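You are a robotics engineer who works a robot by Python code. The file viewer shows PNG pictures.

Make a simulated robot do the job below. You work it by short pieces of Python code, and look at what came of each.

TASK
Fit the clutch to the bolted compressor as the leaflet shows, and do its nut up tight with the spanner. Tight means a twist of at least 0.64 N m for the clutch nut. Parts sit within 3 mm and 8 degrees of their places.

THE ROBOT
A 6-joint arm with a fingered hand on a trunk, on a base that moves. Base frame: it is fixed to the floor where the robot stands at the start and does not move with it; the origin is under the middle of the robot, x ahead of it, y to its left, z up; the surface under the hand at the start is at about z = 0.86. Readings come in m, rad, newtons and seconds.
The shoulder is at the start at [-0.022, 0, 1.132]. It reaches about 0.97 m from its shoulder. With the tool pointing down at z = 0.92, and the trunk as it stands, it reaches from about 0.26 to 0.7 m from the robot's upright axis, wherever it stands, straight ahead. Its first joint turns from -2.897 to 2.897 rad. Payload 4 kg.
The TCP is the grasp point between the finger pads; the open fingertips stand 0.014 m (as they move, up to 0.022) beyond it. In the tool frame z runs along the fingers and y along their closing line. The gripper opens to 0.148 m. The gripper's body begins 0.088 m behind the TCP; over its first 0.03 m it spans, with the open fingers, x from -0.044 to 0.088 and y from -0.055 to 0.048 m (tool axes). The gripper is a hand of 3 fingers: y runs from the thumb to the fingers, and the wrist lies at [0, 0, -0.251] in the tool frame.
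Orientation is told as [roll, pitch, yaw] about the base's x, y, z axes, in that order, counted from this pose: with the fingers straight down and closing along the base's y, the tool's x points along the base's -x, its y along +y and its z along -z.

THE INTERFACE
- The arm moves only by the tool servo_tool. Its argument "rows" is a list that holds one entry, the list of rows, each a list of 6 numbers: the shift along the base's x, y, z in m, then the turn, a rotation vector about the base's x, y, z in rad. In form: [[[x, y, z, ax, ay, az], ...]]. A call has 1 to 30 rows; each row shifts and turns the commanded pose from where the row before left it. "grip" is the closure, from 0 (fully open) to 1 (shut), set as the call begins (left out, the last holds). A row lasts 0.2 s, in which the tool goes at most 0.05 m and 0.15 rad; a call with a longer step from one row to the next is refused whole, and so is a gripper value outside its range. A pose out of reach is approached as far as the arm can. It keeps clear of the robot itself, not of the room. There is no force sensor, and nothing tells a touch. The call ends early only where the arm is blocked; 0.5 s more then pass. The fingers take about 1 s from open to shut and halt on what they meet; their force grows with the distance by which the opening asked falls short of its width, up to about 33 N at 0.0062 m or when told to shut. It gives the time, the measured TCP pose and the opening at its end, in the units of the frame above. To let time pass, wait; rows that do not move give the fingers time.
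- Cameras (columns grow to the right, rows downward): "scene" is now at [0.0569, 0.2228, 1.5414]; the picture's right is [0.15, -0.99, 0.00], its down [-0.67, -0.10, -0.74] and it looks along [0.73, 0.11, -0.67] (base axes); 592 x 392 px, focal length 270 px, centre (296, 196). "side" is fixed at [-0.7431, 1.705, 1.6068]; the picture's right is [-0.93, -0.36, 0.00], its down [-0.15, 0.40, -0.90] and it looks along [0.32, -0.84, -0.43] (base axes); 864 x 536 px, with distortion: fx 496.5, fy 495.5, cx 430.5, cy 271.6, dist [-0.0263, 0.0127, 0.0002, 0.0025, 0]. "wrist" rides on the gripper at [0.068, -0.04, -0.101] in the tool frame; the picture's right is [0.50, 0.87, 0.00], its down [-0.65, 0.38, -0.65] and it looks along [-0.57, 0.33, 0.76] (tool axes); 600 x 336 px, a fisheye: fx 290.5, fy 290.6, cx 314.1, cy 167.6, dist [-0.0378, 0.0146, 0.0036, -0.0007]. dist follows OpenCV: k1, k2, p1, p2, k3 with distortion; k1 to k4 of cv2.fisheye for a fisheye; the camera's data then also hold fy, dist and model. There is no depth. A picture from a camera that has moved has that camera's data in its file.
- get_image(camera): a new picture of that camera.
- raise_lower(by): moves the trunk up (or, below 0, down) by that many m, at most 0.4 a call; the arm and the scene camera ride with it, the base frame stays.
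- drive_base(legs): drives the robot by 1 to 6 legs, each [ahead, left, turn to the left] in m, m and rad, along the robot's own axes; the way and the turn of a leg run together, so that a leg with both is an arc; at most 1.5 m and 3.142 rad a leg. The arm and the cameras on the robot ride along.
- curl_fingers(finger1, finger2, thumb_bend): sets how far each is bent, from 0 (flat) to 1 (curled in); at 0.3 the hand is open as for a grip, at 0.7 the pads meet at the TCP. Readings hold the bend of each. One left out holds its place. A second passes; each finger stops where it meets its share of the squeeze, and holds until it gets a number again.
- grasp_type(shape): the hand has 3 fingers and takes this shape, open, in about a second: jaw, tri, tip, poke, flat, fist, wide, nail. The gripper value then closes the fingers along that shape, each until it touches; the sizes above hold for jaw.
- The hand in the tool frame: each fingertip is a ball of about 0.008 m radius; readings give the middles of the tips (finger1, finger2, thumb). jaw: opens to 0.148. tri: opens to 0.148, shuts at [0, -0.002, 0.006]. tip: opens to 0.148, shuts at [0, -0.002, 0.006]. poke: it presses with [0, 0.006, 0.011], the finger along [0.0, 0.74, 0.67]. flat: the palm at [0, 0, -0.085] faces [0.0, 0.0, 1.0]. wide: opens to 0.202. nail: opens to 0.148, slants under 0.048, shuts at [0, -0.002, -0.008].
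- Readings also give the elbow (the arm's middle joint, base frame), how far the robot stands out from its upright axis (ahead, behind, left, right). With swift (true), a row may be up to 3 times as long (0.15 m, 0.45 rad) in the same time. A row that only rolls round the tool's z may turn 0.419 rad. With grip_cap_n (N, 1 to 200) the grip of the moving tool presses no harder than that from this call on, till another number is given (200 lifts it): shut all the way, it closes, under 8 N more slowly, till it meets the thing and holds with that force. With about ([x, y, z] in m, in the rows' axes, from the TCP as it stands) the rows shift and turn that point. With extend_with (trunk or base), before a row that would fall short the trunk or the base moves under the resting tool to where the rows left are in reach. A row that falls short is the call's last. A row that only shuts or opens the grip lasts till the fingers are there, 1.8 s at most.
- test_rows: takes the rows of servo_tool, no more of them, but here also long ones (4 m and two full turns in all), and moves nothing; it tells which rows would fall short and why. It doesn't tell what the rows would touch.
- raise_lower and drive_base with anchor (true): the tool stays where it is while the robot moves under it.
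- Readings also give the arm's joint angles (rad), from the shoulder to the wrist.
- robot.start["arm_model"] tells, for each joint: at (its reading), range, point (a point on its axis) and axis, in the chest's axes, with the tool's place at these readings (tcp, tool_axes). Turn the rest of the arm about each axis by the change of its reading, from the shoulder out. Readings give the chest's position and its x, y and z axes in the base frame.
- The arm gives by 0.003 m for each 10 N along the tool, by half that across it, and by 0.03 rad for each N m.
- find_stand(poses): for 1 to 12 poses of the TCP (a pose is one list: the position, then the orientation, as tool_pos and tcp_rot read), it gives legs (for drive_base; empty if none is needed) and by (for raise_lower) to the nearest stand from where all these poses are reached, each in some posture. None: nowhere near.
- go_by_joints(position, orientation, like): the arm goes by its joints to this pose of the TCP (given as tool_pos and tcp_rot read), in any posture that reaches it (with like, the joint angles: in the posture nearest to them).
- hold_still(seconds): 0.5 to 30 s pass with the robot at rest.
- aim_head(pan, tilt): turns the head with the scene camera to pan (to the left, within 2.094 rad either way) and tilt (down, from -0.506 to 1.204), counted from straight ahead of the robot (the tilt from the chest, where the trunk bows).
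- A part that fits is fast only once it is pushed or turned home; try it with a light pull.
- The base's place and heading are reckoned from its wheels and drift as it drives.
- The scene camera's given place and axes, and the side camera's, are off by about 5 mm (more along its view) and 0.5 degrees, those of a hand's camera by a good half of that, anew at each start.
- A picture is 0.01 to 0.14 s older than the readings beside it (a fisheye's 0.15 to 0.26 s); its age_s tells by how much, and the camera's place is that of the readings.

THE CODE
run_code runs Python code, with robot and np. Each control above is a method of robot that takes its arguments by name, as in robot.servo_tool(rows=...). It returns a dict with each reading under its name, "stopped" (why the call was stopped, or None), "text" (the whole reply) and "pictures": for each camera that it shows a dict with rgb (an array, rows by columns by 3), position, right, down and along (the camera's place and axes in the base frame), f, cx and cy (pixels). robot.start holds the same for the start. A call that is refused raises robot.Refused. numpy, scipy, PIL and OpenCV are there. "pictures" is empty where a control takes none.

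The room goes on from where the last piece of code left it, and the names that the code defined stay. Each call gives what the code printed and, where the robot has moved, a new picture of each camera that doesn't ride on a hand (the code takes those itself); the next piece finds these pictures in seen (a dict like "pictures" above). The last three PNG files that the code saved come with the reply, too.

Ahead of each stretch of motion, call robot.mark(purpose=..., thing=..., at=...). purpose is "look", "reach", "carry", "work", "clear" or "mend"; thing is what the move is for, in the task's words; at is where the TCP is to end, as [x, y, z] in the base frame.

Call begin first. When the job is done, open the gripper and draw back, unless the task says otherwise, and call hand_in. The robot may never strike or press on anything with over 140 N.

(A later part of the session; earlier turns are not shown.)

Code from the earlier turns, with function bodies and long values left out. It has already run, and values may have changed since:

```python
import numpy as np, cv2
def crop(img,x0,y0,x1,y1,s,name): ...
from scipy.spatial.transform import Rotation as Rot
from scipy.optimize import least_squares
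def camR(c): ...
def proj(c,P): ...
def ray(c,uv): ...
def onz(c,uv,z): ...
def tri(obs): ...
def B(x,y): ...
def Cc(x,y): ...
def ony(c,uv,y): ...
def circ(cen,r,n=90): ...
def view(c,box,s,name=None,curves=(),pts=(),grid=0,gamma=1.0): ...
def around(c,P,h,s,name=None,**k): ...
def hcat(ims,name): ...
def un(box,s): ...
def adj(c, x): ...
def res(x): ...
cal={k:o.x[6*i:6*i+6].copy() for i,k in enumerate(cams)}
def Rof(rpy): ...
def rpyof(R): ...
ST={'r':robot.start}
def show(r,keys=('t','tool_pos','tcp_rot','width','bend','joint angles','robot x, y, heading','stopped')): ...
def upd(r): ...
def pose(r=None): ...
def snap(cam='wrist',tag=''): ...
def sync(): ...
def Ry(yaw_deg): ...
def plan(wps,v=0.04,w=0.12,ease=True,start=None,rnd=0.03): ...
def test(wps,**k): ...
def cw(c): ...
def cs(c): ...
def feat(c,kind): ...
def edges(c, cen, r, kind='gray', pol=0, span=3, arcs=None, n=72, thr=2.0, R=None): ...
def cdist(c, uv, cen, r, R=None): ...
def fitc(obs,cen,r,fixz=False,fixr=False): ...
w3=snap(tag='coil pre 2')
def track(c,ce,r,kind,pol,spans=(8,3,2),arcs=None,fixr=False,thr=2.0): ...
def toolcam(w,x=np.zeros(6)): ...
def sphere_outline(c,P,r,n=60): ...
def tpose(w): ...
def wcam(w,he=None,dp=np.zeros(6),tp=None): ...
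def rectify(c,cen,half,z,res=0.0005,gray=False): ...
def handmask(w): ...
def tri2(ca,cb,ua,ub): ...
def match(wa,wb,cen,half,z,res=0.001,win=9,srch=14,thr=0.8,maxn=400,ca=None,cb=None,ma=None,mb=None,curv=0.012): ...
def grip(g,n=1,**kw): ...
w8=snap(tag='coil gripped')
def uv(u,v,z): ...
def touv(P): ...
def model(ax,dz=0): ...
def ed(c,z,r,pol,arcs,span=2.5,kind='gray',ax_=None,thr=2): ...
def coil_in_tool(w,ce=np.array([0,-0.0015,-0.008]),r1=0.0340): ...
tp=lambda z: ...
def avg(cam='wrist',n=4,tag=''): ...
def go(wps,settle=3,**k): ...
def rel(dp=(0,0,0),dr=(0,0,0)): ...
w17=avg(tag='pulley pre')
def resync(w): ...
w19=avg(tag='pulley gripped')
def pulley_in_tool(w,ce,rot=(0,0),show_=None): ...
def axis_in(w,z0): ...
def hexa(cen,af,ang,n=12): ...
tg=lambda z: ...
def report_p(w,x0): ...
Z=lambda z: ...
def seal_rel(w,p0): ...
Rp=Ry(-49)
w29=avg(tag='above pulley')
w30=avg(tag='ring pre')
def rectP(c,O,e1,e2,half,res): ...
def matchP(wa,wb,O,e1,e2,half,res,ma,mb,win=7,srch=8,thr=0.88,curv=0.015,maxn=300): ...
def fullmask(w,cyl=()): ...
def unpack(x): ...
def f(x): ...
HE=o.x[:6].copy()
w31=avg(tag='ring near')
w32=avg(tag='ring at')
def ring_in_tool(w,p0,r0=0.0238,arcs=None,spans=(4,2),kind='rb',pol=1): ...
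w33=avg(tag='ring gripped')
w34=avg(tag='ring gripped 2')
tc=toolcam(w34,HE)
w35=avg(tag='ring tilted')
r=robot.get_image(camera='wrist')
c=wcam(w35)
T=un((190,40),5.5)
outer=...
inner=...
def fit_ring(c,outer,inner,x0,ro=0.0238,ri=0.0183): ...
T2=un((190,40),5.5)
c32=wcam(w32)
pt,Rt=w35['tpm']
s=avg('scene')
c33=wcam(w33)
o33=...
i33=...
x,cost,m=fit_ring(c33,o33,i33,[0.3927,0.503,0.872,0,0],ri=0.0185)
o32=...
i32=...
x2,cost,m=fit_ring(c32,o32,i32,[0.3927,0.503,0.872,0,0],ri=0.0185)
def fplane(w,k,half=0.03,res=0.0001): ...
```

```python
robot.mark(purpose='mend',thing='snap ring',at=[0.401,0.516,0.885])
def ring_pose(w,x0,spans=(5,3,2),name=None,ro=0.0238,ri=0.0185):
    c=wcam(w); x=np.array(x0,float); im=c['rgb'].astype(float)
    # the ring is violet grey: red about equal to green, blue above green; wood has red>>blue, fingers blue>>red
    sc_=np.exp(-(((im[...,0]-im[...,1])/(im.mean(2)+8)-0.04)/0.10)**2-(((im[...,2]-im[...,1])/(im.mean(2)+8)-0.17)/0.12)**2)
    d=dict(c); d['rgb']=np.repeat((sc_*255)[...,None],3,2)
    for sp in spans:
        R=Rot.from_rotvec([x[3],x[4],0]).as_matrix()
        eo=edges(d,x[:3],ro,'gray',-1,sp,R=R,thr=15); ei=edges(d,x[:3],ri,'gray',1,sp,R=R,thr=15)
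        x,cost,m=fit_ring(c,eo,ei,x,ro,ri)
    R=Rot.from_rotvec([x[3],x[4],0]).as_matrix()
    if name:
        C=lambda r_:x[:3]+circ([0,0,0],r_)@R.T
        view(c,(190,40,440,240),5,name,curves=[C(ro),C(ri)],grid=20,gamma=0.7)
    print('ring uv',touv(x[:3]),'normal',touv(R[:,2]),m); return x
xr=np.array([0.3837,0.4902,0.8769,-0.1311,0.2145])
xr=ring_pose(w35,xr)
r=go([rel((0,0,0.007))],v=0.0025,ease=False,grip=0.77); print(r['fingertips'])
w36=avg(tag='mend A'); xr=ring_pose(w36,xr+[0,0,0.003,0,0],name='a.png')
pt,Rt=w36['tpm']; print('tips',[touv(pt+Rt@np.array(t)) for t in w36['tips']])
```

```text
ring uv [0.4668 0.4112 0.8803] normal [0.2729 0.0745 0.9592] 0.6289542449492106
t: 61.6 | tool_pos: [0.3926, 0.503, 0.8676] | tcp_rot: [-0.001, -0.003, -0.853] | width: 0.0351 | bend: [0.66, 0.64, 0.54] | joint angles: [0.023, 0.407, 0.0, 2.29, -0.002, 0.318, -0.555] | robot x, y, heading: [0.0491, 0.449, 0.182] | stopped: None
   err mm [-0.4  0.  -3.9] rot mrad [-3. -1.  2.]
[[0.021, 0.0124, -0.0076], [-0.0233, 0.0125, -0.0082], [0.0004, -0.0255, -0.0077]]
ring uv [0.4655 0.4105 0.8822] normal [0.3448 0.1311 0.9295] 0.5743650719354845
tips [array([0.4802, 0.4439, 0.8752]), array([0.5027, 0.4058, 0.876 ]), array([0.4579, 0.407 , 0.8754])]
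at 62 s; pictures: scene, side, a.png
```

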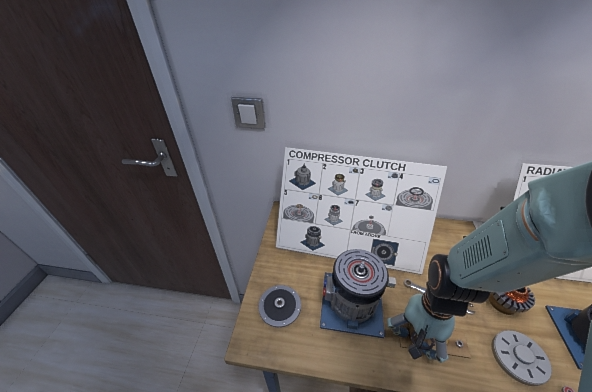

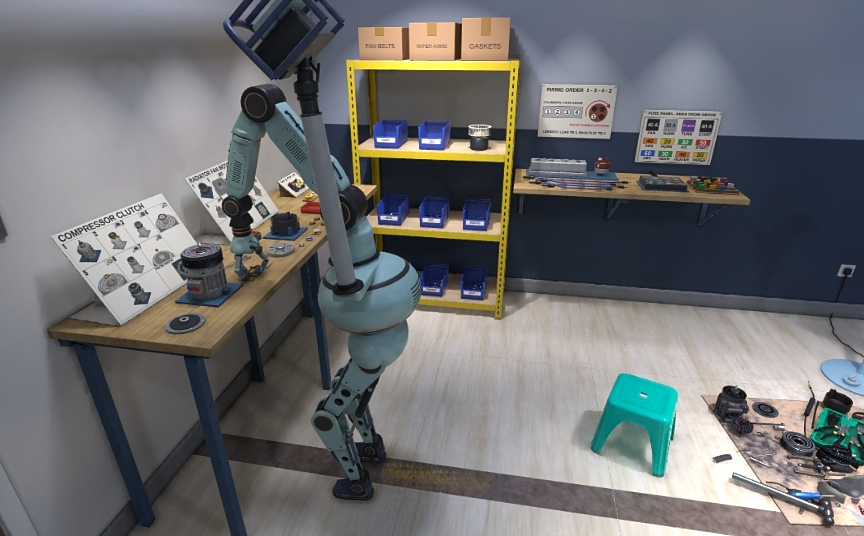

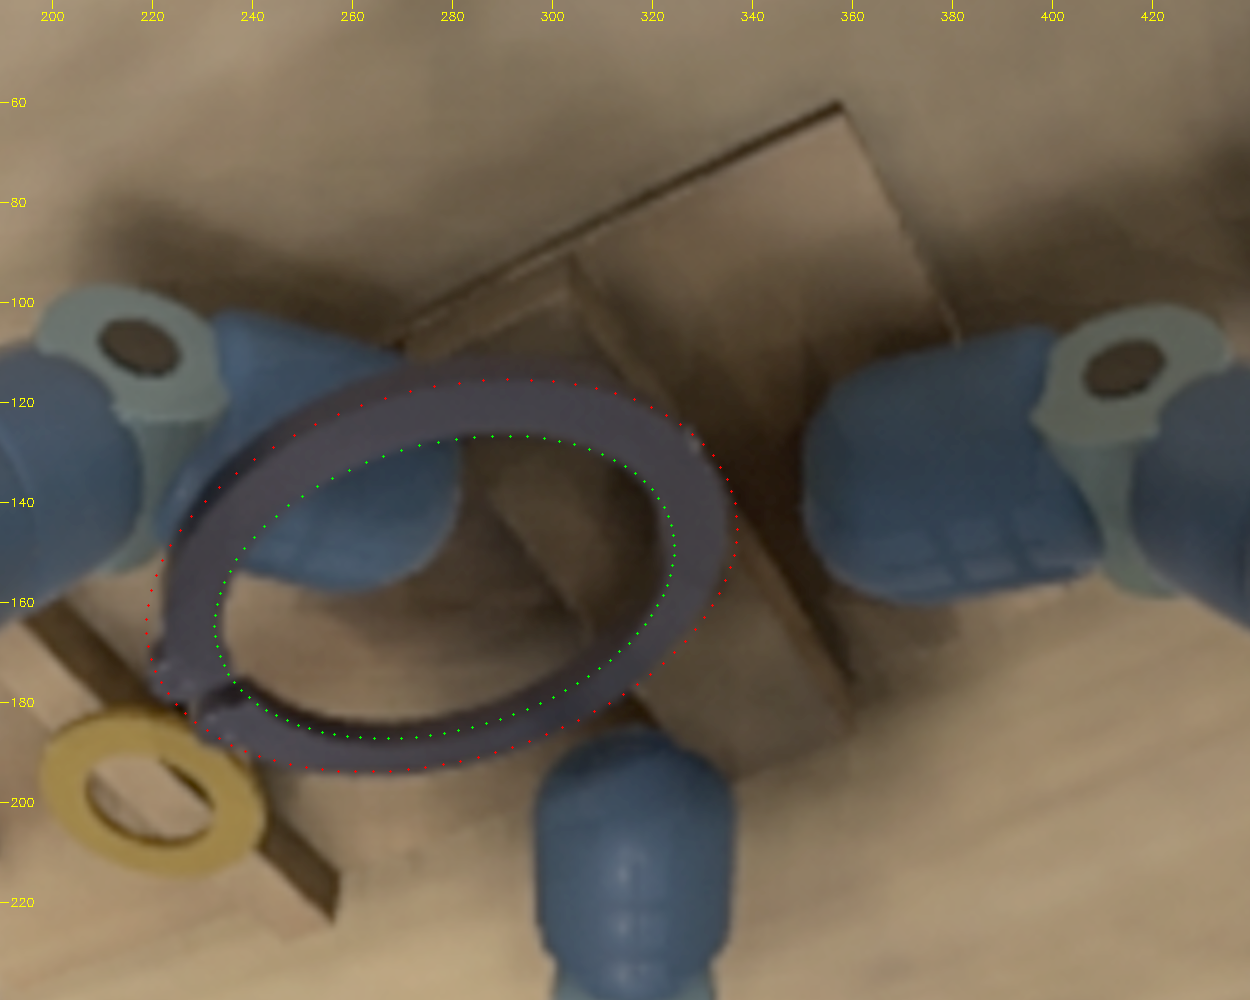

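```python
r=go([rel((0,0,0.004))],v=0.002,ease=False,settle=1)
pt,Rt=pose(); zt=min((pt+Rt@np.array(t))[2] for t in r['fingertips']); print('lowest tip',zt)
if zt>0.8785:
    d=uv(0.005,0.005,0); r=go([rel(d)],v=0.002,ease=False)
w37=avg(tag='mend B'); xr=ring_pose(w37,xr+[0.002,0.003,0.002,0,0],name='a.png')
pt,Rt=w37['tpm']; print('tips',[touv(pt+Rt@np.array(t)) for t in w37['tips']],touv(pt))
```

```text
t: 62.7 | tool_pos: [0.3925, 0.5043, 0.8733] | tcp_rot: [-0.001, -0.003, -0.853] | width: 0.0335 | bend: [0.66, 0.66, 0.54] | joint angles: [0.021, 0.393, 0.0, 2.29, -0.003, 0.332, -0.552] | robot x, y, heading: [0.0491, 0.449, 0.182] | stopped: None
   err mm [-0.5  1.3 -2.2] rot mrad [-3. -1.  2.]
lowest tip 0.8808245621524096
t: 64.2 | tool_pos: [0.3973, 0.5098, 0.873] | tcp_rot: [-0.001, -0.003, -0.853] | width: 0.034 | bend: [0.66, 0.65, 0.54] | joint angles: [0.007, 0.4, 0.0, 2.272, -0.009, 0.342, -0.532] | robot x, y, heading: [0.0491, 0.449, 0.182] | stopped: None
   err mm [ 0.3  0.9 -2.5] rot mrad [-3. -1.  2.]
ring uv [0.4697 0.4122 0.8835] normal [0.4162 0.1868 0.8899] 0.7016834826526918
tips [array([0.4854, 0.4506, 0.8813]), array([0.508 , 0.4146, 0.8825]), array([0.4638, 0.4131, 0.8818])] [0.4853 0.4262 0.8738]
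at 64 s; pictures: scene, side, a.png
```

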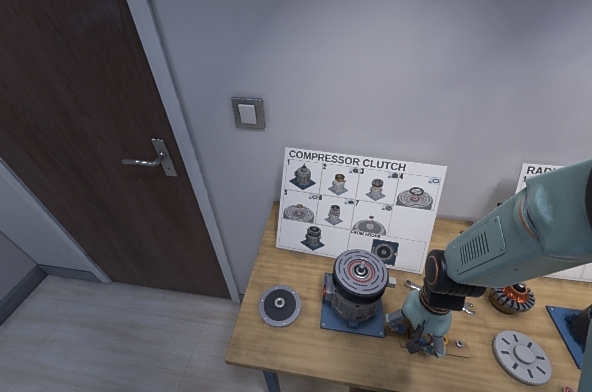

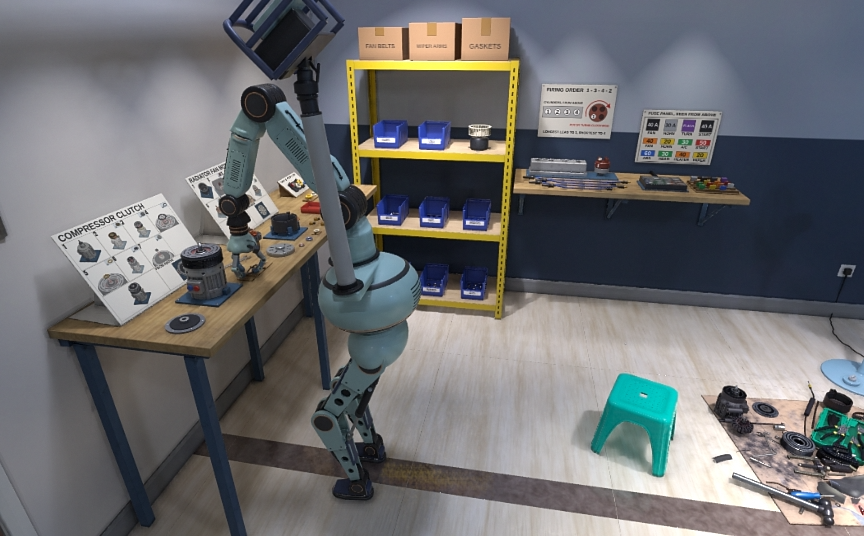

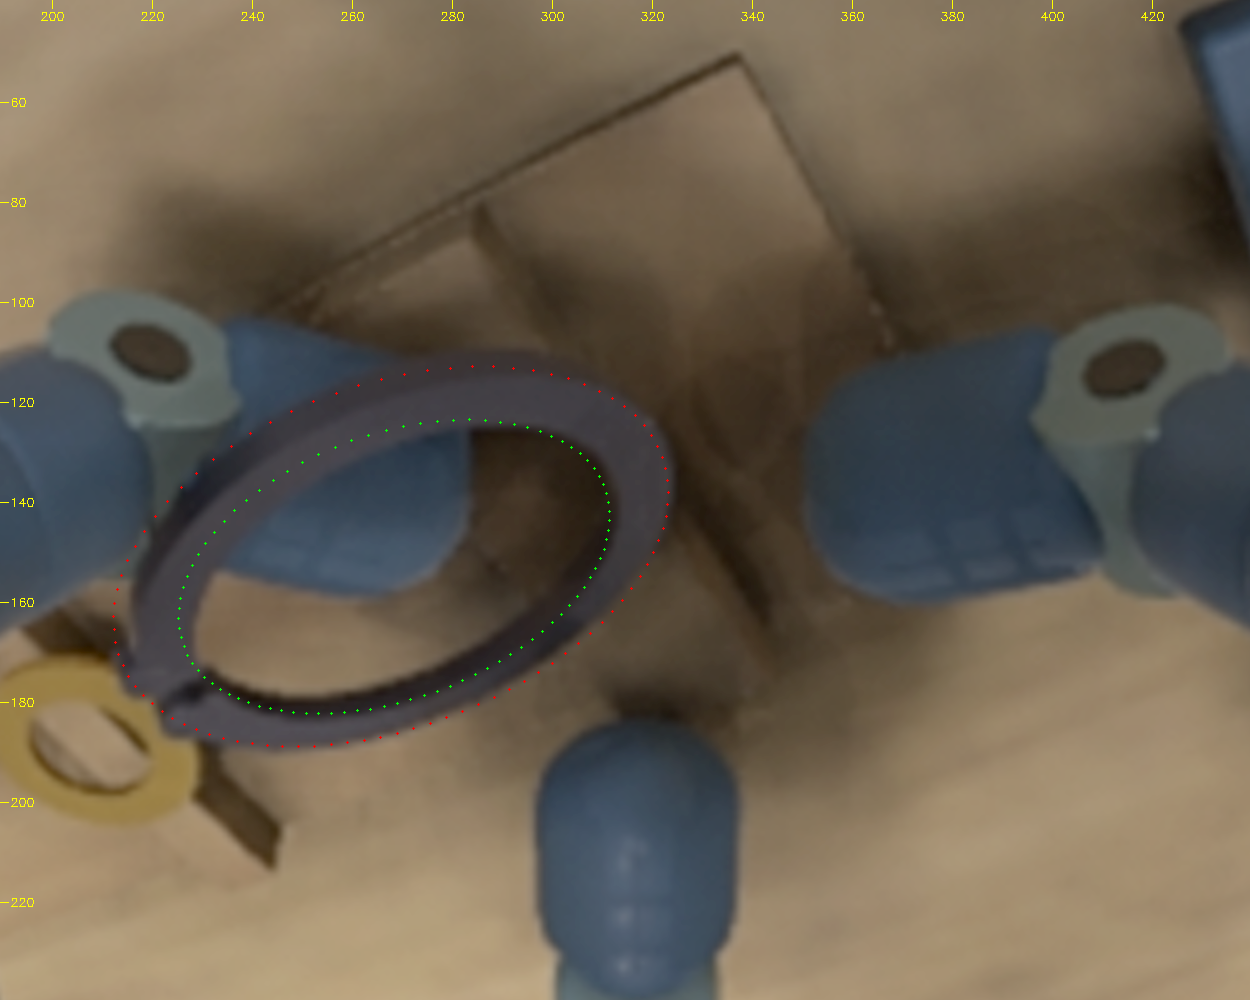

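```python
r=go([rel(uv(0.0095,0.0095,-0.0005))],v=0.0025,ease=False)
w38=avg(tag='mend C'); xr=ring_pose(w38,xr+np.r_[uv(0.0095,0.0095,0),0,0],name='a.png')
pt,Rt=w38['tpm']; print('tips',[touv(pt+Rt@np.array(t)) for t in w38['tips']],touv(pt))
s=avg('side'); view(adj(s,cal['sd']),(220,225,290,295),12,'b.png',gamma=0.7)
```

```text
t: 66.1 | tool_pos: [0.4039, 0.5208, 0.8731] | tcp_rot: [-0.001, -0.003, -0.853] | width: 0.034 | bend: [0.66, 0.65, 0.54] | joint angles: [-0.019, 0.414, 0.0, 2.243, -0.017, 0.36, -0.499] | robot x, y, heading: [0.0491, 0.449, 0.182] | stopped: None
   err mm [-0.6  0.8 -1.9] rot mrad [-3. -1.  2.]
ring uv [0.4824 0.4104 0.8731] normal [0.531  0.3004 0.7924] 0.606447169667712
tips [array([0.4949, 0.4598, 0.8809]), array([0.5175, 0.4237, 0.882 ]), array([0.4732, 0.4223, 0.8814])] [0.4948 0.4354 0.8734]
at 66 s; pictures: scene, side, a.png, b.png
```

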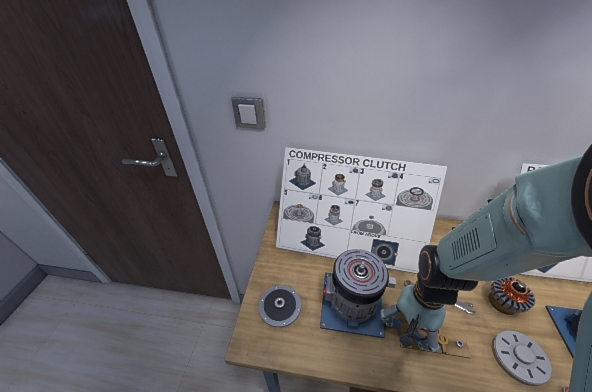

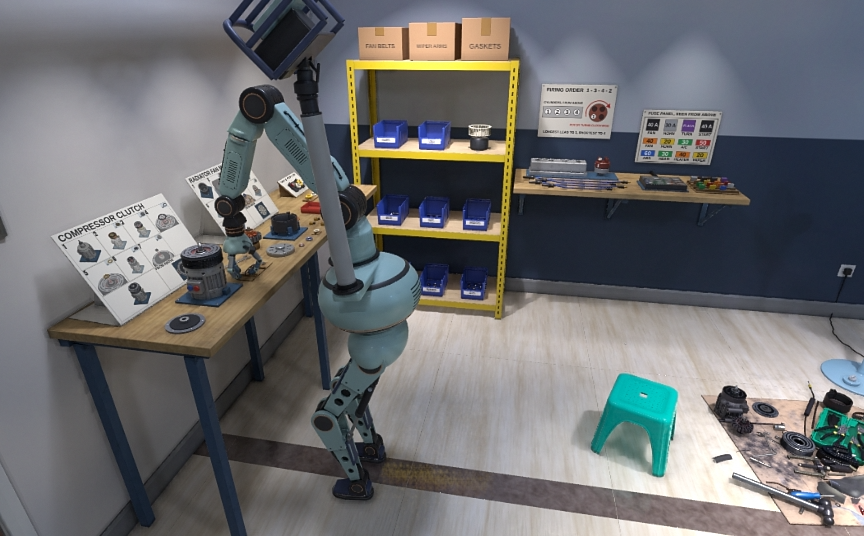

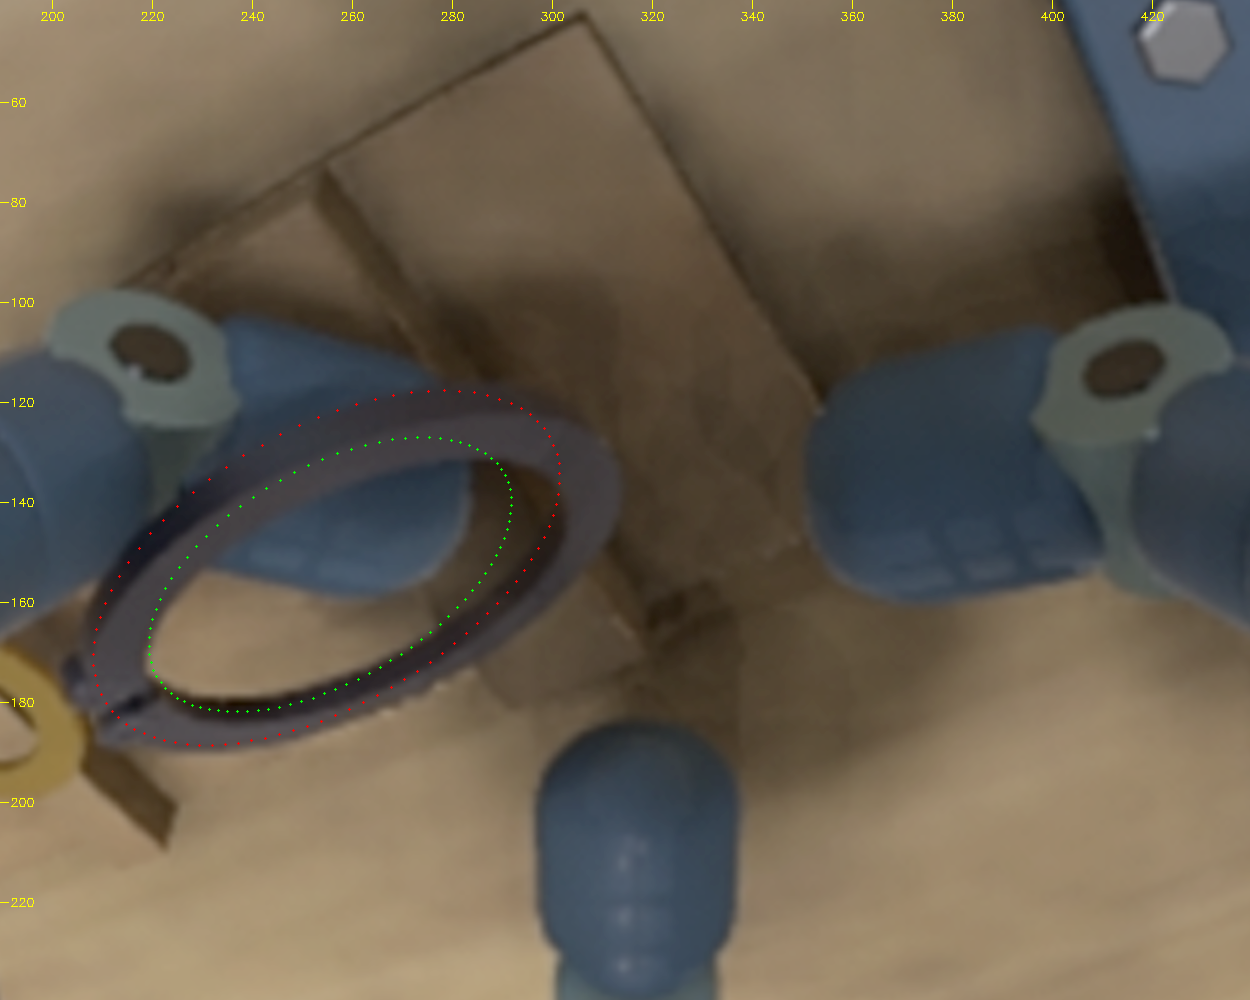

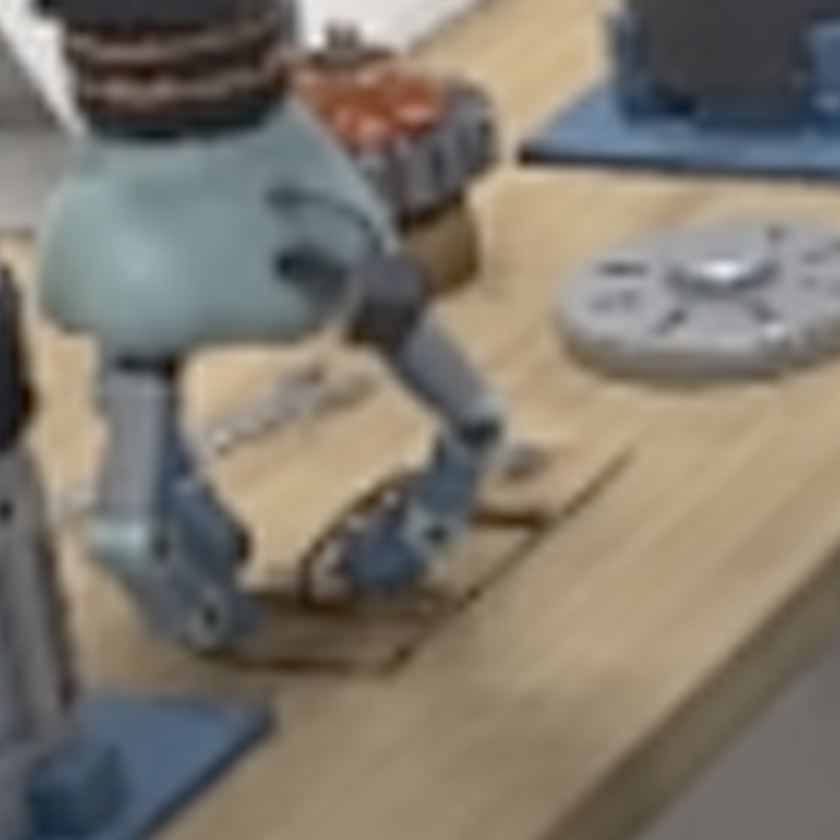

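```python
c=wcam(w38); view(c,(195,100,335,205),10,'a.png',grid=10,gamma=0.55)
T5=un((190,40),5)
o38=[T5(*p) for p in [(92,660),(120,600),(180,545),(260,485),(360,437),(450,414),(530,415),(590,440),(618,490),(605,545),(560,605),(490,660),(400,708),(300,742),(210,752)]]
i38=[T5(*p) for p in [(148,650),(190,585),(260,530),(350,483),(440,461),(510,463),(555,490),(560,535),(520,595),(440,655),(340,702),(250,720),(185,712)]]
x,cost,m=fit_ring(c,o38,i38,[0.39,0.505,0.885,-0.4,0.5]); R=Rot.from_rotvec([x[3],x[4],0]).as_matrix(); print(x,m,touv(x[:3]),touv(R[:,2]))
C=x[:3]+circ([0,0,0],0.0238)@R.T; print('low',touv(C[C[:,2].argmin()]),'high',touv(C[C[:,2].argmax()]))
xr=x
Cc_=lambda r_,dz=0:x[:3]+(circ([0,0,dz],r_))@R.T
view(c,(195,100,335,205),10,'a.png',grid=10,gamma=0.55,curves=[Cc_(0.0238),Cc_(0.0185),Cc_(0.0238,-0.0025)])
print('bar',[touv(onz(c,T5(*p),0.869)) for p in [(310,198),(645,655),(505,712)]])
```

```text
[ 0.3923  0.5003  0.8834 -0.3212  0.5518] 0.3932968493770365 [0.4793 0.4177 0.8834] [0.5622 0.1977 0.803 ]
low [0.4971 0.4248 0.8693] high [0.4615 0.4107 0.8976]
bar [array([0.4514, 0.4296, 0.869 ]), array([0.507 , 0.4291, 0.869 ]), array([0.5068, 0.413 , 0.869 ])]
at 66 s; pictures: a.png
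```

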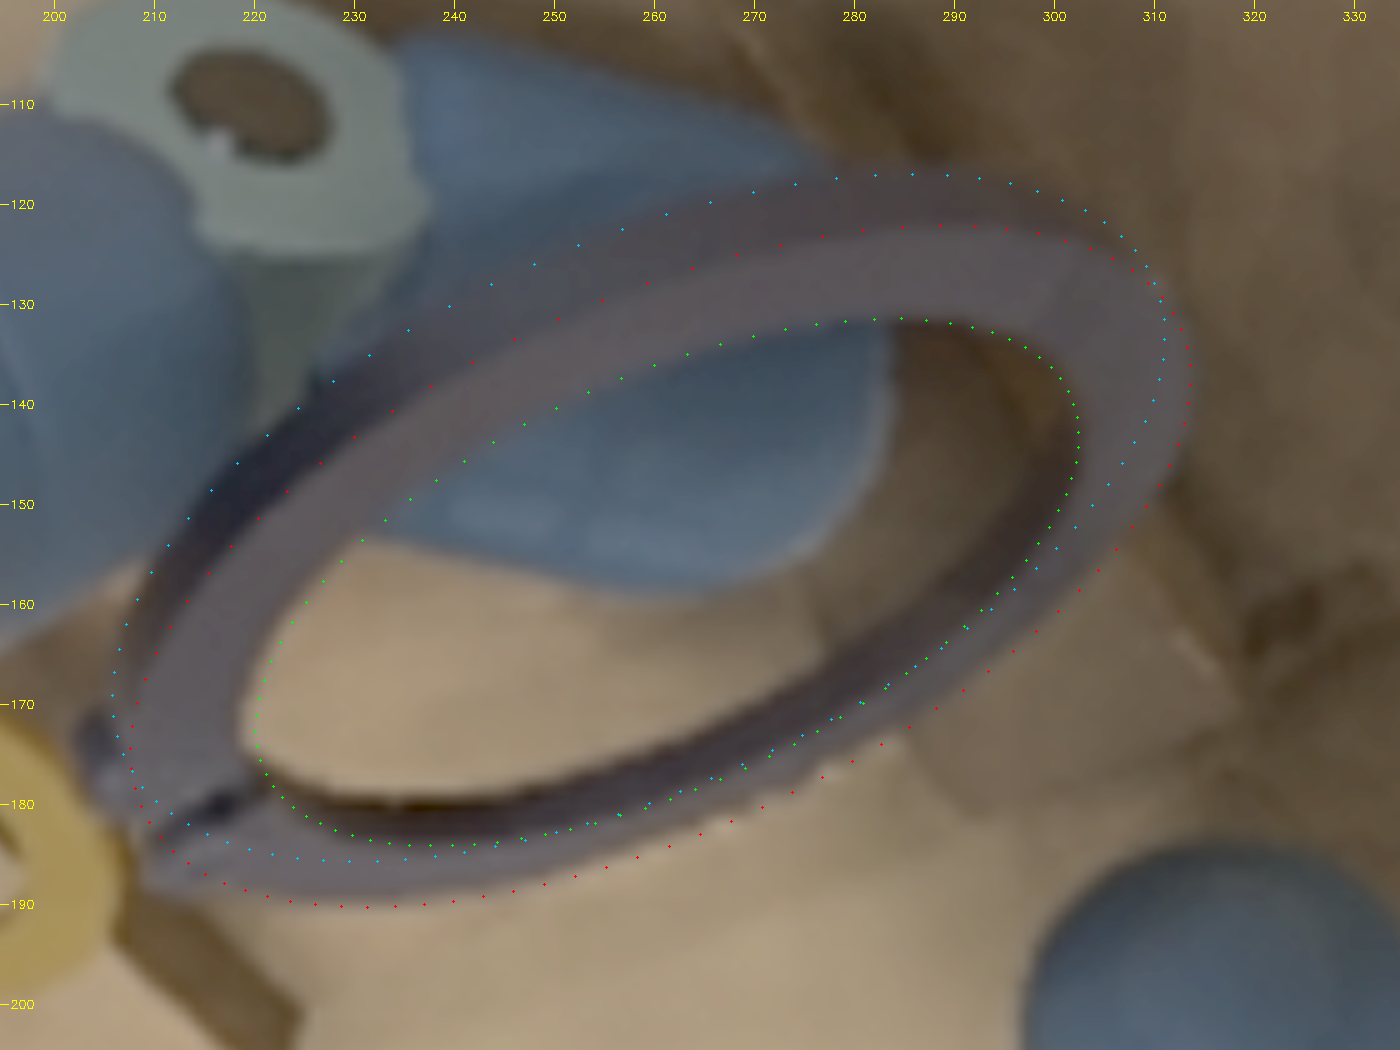

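```python
resync(w38)
r=go([rel((0,0,0.003))],grip=0.68,v=0.003,ease=False,settle=0,quiet=True)
r=go([rel((0,0,0.0045))],grip=0.62,v=0.005,ease=False,settle=0,quiet=True)
r=go([rel((0,0,0.003))],grip=0.55,v=0.005,ease=False,settle=2); print(r['fingertips'])
w39=avg(tag='mend D'); view(wcam(w39),(150,40,440,240),4.5,'a.png',grid=20,gamma=0.7)
pt,Rt=w39['tpm']; print('tips',[touv(pt+Rt@np.array(t)) for t in w39['tips']],touv(pt))
```

```text
t: 68.2 | tool_pos: [0.4061, 0.5223, 0.8852] | tcp_rot: [-0.001, -0.003, -0.853] | width: 0.0647 | bend: [0.53, 0.52, 0.48] | joint angles: [-0.021, 0.387, 0.0, 2.239, -0.016, 0.389, -0.499] | robot x, y, heading: [0.0491, 0.449, 0.182] | stopped: None
   err mm [1.9 1.7 1.3] rot mrad [-0. -1. -0.]
[[0.0366, 0.0206, 0.0032], [-0.0362, 0.0216, 0.002], [-0.0004, -0.0411, 0.002]]
tips [array([0.496 , 0.4779, 0.8812]), array([0.5337, 0.4156, 0.8827]), array([0.4615, 0.4148, 0.8826])] [0.4967 0.4359 0.8846]
at 68 s; pictures: scene, side, a.png
```

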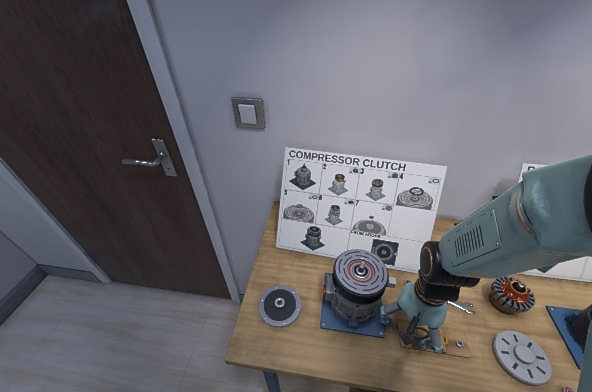

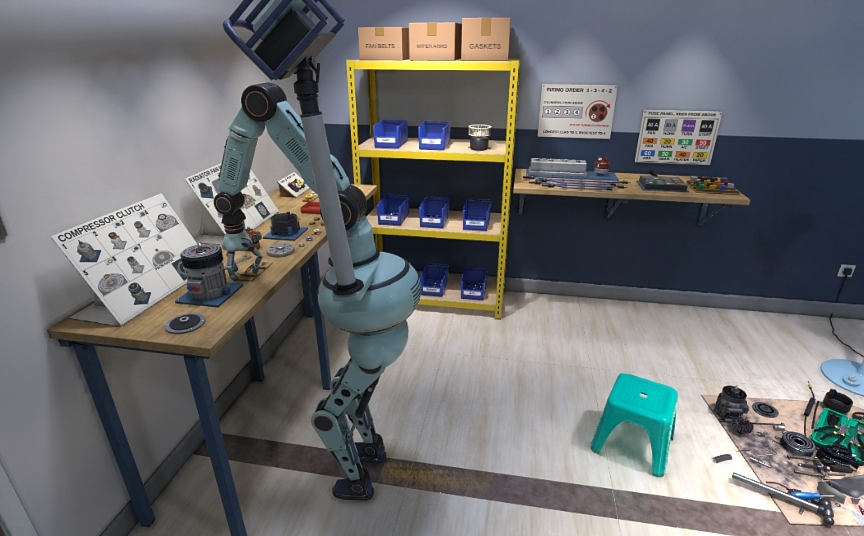

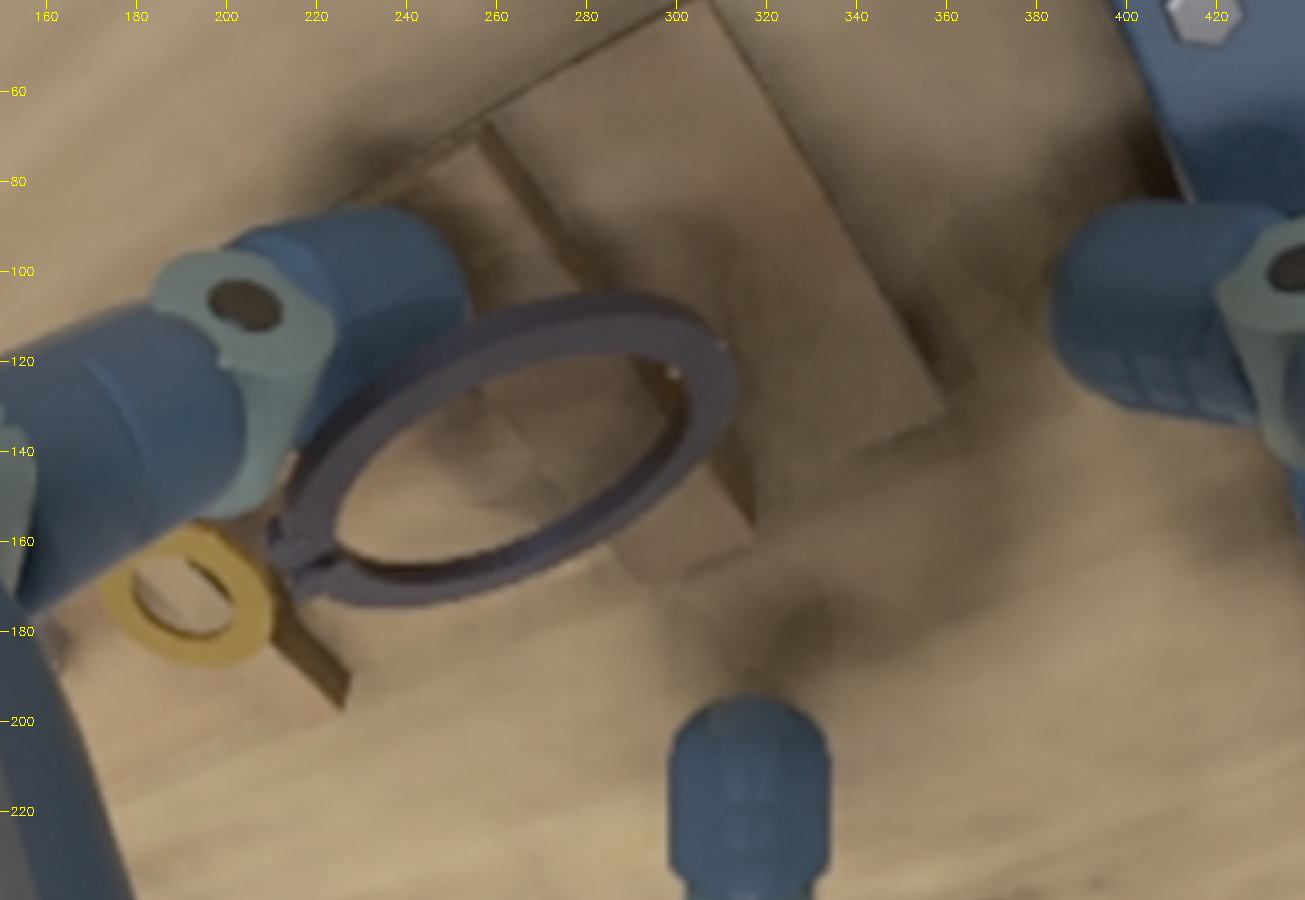

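```python
r=go([rel(uv(-0.013,-0.007,-0.001)),rel(uv(-0.021,-0.015,-0.002))],v=0.003,ease=False)
w40=avg(tag='mend E'); c=wcam(w40); view(c,(150,40,440,240),4.5,'a.png',grid=20,gamma=0.7)
pt,Rt=w40['tpm']; print('tips',[touv(pt+Rt@np.array(t)) for t in w40['tips']],touv(pt))
```

```text
t: 70.7 | tool_pos: [0.3867, 0.5017, 0.8812] | tcp_rot: [-0.001, -0.003, -0.853] | width: 0.0664 | bend: [0.53, 0.52, 0.48] | joint angles: [0.021, 0.363, 0.0, 2.309, -0.002, 0.342, -0.553] | robot x, y, heading: [0.0491, 0.449, 0.182] | stopped: None
   err mm [ 0.3 -0.2 -0.7] rot mrad [-0. -1. -0.]
tips [array([0.4735, 0.4619, 0.878 ]), array([0.5111, 0.3996, 0.8795]), array([0.4388, 0.399 , 0.8789])] [0.4742 0.4199 0.8814]
at 71 s; pictures: scene, side, a.png
```

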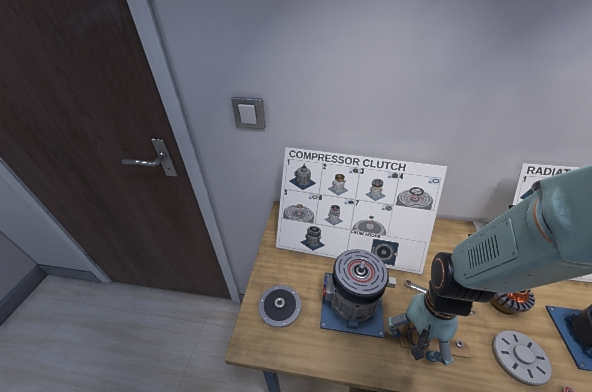

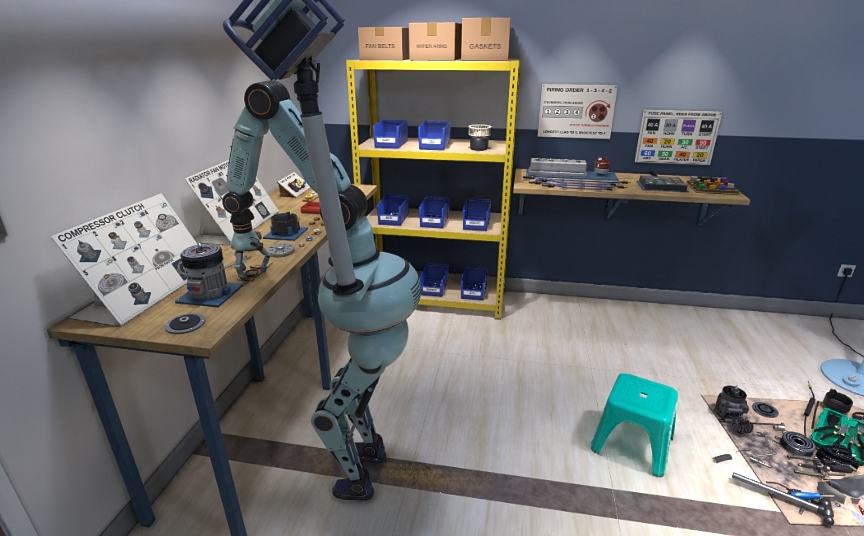

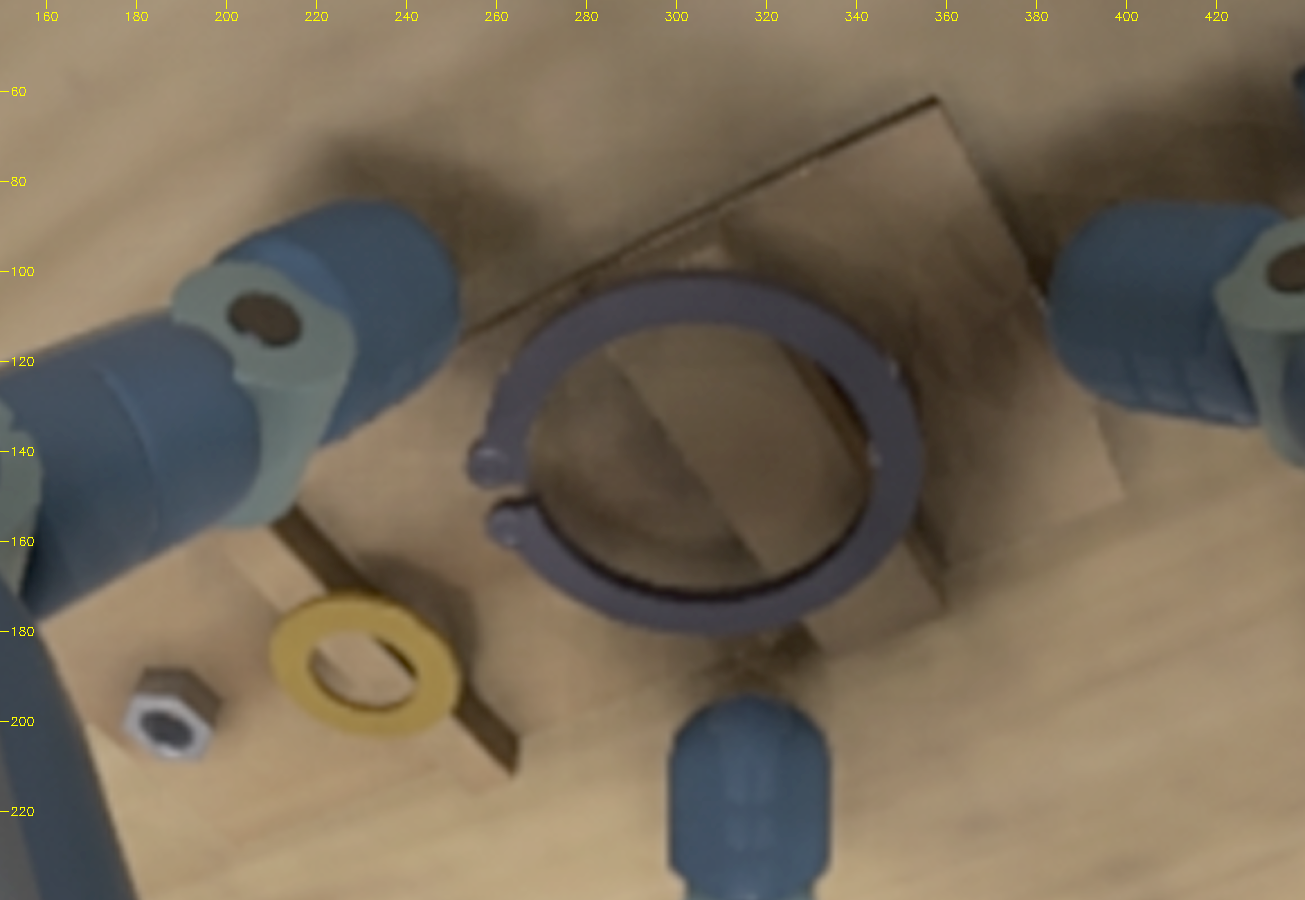

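```python
c=wcam(w40); T4=un((150,40),4.5)
o40=[T4(*p) for p in [(488,420),(520,350),(600,293),(700,272),(800,288),(880,345),(920,440),(908,530),(850,595),(780,625),(690,635),(600,615)]]
i40=[T4(*p) for p in [(528,450),(555,385),(620,338),(700,323),(780,340),(845,385),(872,460),(858,535),(790,585),(700,600),(610,580)]]
xr,cost,m=fit_ring(c,o40,i40,[0.387,0.498,0.871,0,0]); print(xr,m,touv(xr[:3]))
def cap(w,guess,rad=14):
    im=w['rgb'].astype(float); x,y=guess; sub=im[int(y)-rad:int(y)+rad,int(x)-rad:int(x)+rad]
    mk=((sub[...,0]-sub[...,1])>1)&(sub.mean(2)<95)
    n,lab,st,ce=cv2.connectedComponentsWithStats(mk.astype(np.uint8)); k=1+np.argmin(np.hypot(*(ce[1:]-rad).T)+100*(st[1:,4]<20))
    return ce[k]+[int(x)-rad,int(y)-rad]
D=[(w17,(490,81),(505,143)),(w3,(480,85),(514,143)),(w19,None,None),(w8,(454,91),(502,142)),(w30,(438,98),(497,143)),(w31,(433,103),None),(w35,(402,119),None),(w38,(414,113),None)]
for w,g,g2 in D:
    if g is None: continue
    tc=toolcam(w,HE); t=np.array(w['tips'][0]); u=np.array([0.866,0.5,0]); nrm=np.array([0.5,-0.866,0]); out=[]
    for dd in (0.009,0.011):
        d=ray(tc,cap(w,g))[0]; P=tc['position']+d*((dd-tc['position']@nrm)/(d@nrm)); dr=P@u-t@u; dz=P[2]-t[2]
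        out.append((round(dr*1e3,1),round(dz*1e3,1),round(np.hypot(dr,dz)*1e3,1),round(np.degrees(np.arctan2(dr,-dz)))))
    print(w['tag'],'radial',round(t@u,4),'z',t[2],out)
```

```text
[ 0.387   0.4955  0.8714 -0.0052 -0.0095] 0.30043226235887494 [0.4732 0.414  0.8714]
pulley pre radial 0.0817 z 0.0064 [(np.float64(-4.7), np.float64(-21.3), np.float64(21.8), -13), (np.float64(-6.0), np.float64(-24.1), np.float64(24.8), -14)]
coil pre 2 radial 0.0689 z 0.0062 [(np.float64(4.1), np.float64(-20.3), np.float64(20.7), 11), (np.float64(2.9), np.float64(-23.2), np.float64(23.4), 7)]
coil gripped radial 0.0514 z 0.0058 [(np.float64(11.7), np.float64(-16.7), np.float64(20.4), 35), (np.float64(10.9), np.float64(-19.7), np.float64(22.5), 29)]
ring pre radial 0.0407 z 0.0027 [(np.float64(15.2), np.float64(-14.3), np.float64(20.9), 47), (np.float64(14.7), np.float64(-17.3), np.float64(22.7), 40)]
ring near radial 0.0364 z -0.0031 [(np.float64(17.1), np.float64(-10.3), np.float64(19.9), 59), (np.float64(16.6), np.float64(-13.2), np.float64(21.2), 52)]
ring tilted radial 0.0181 z -0.0109 [(np.float64(22.1), np.float64(-3.4), np.float64(22.4), 81), (np.float64(22.1), np.float64(-6.3), np.float64(22.9), 74)]
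mend C radial 0.0244 z -0.0076 [(np.float64(20.7), np.float64(-6.7), np.float64(21.7), 72), (np.float64(20.5), np.float64(-9.6), np.float64(22.6), 65)]
at 71 s; pictures: none, as the robot has not moved
```

```python
resync(w40)
r=go([(uv(0.4732,0.4148,0.893),Rp)],v=0.012,ease=False,settle=0)
r=upd(robot.grasp_type(shape='jaw')); show(r)
r=go([rel((0,0,0))],grip=0.615,settle=4); print(r['fingertips'])
w41=avg(tag='ring jaw'); c=wcam(w41); tc=toolcam(w41,HE); pt,Rt=w41['tpm']; print(touv(pt))
e,a,b,m=track(c,xr[:3],0.0238,'rb',1,spans=(3,2),arcs=[(280,600)]); print(touv(a),b,m)
view(tc,(150,40,440,240),4.5,'a.png',pts=e,curves=[sphere_outline(tc,t,0.008) for t in w41['tips']],grid=20,gamma=0.7)
T30=un((0,0),2.5)
print('board corner',tri([(wcam(w30),T30(878,158)),(wcam(w32),T2(910,122)),(wcam(w38),T5(585,17)),(wcam(w40),T4(937,100)),(wcam(w29),T30(478,66))]))
```

```text
t: 71.6 | tool_pos: [0.3876, 0.4979, 0.8945] | tcp_rot: [0.005, 0.004, -0.852] | width: 0.0664 | bend: [0.53, 0.52, 0.48] | joint angles: [0.044, 0.33, 0.0, 2.309, 0.03, 0.377, -0.604] | robot x, y, heading: [0.0491, 0.449, 0.182] | stopped: None
   err mm [0.8 1.6 1.5] rot mrad [ 6. -1.  3.]
t: 72.5 | tool_pos: [0.3873, 0.498, 0.8943] | tcp_rot: [0.005, 0.004, -0.852] | width: 0.1406 | bend: [0.31, 0.3, 0.32] | joint angles: [0.042, 0.33, 0.0, 2.309, 0.028, 0.377, -0.602] | robot x, y, heading: [0.0491, 0.449, 0.182] | stopped: None
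t: 75.3 | tool_pos: [0.3873, 0.498, 0.8943] | tcp_rot: [0.005, 0.004, -0.852] | width: 0.0563 | bend: [0.54, 0.54, 0.55] | joint angles: [0.042, 0.33, 0.0, 2.309, 0.028, 0.377, -0.602] | robot x, y, heading: [0.0491, 0.449, 0.182] | stopped: None
   err mm [0.5 1.7 1.3] rot mrad [ 6. -1.  3.]
[[0.0321, 0.0176, 0.0066], [-0.0318, 0.0189, 0.0061], [-0.0006, -0.0359, 0.0057]]
[0.4738 0.4155 0.8942]
[0.474  0.4145 0.8714] 0.023880525785143724 0.28165659730989157
board corner (array([0.3596, 0.5308, 0.8572]), [[-1.5, 0.4], [1.2, -0.5], [-0.2, 1.2], [1.3, -0.5], [0.1, -0.3]])
at 75 s; pictures: scene, side, a.png
```

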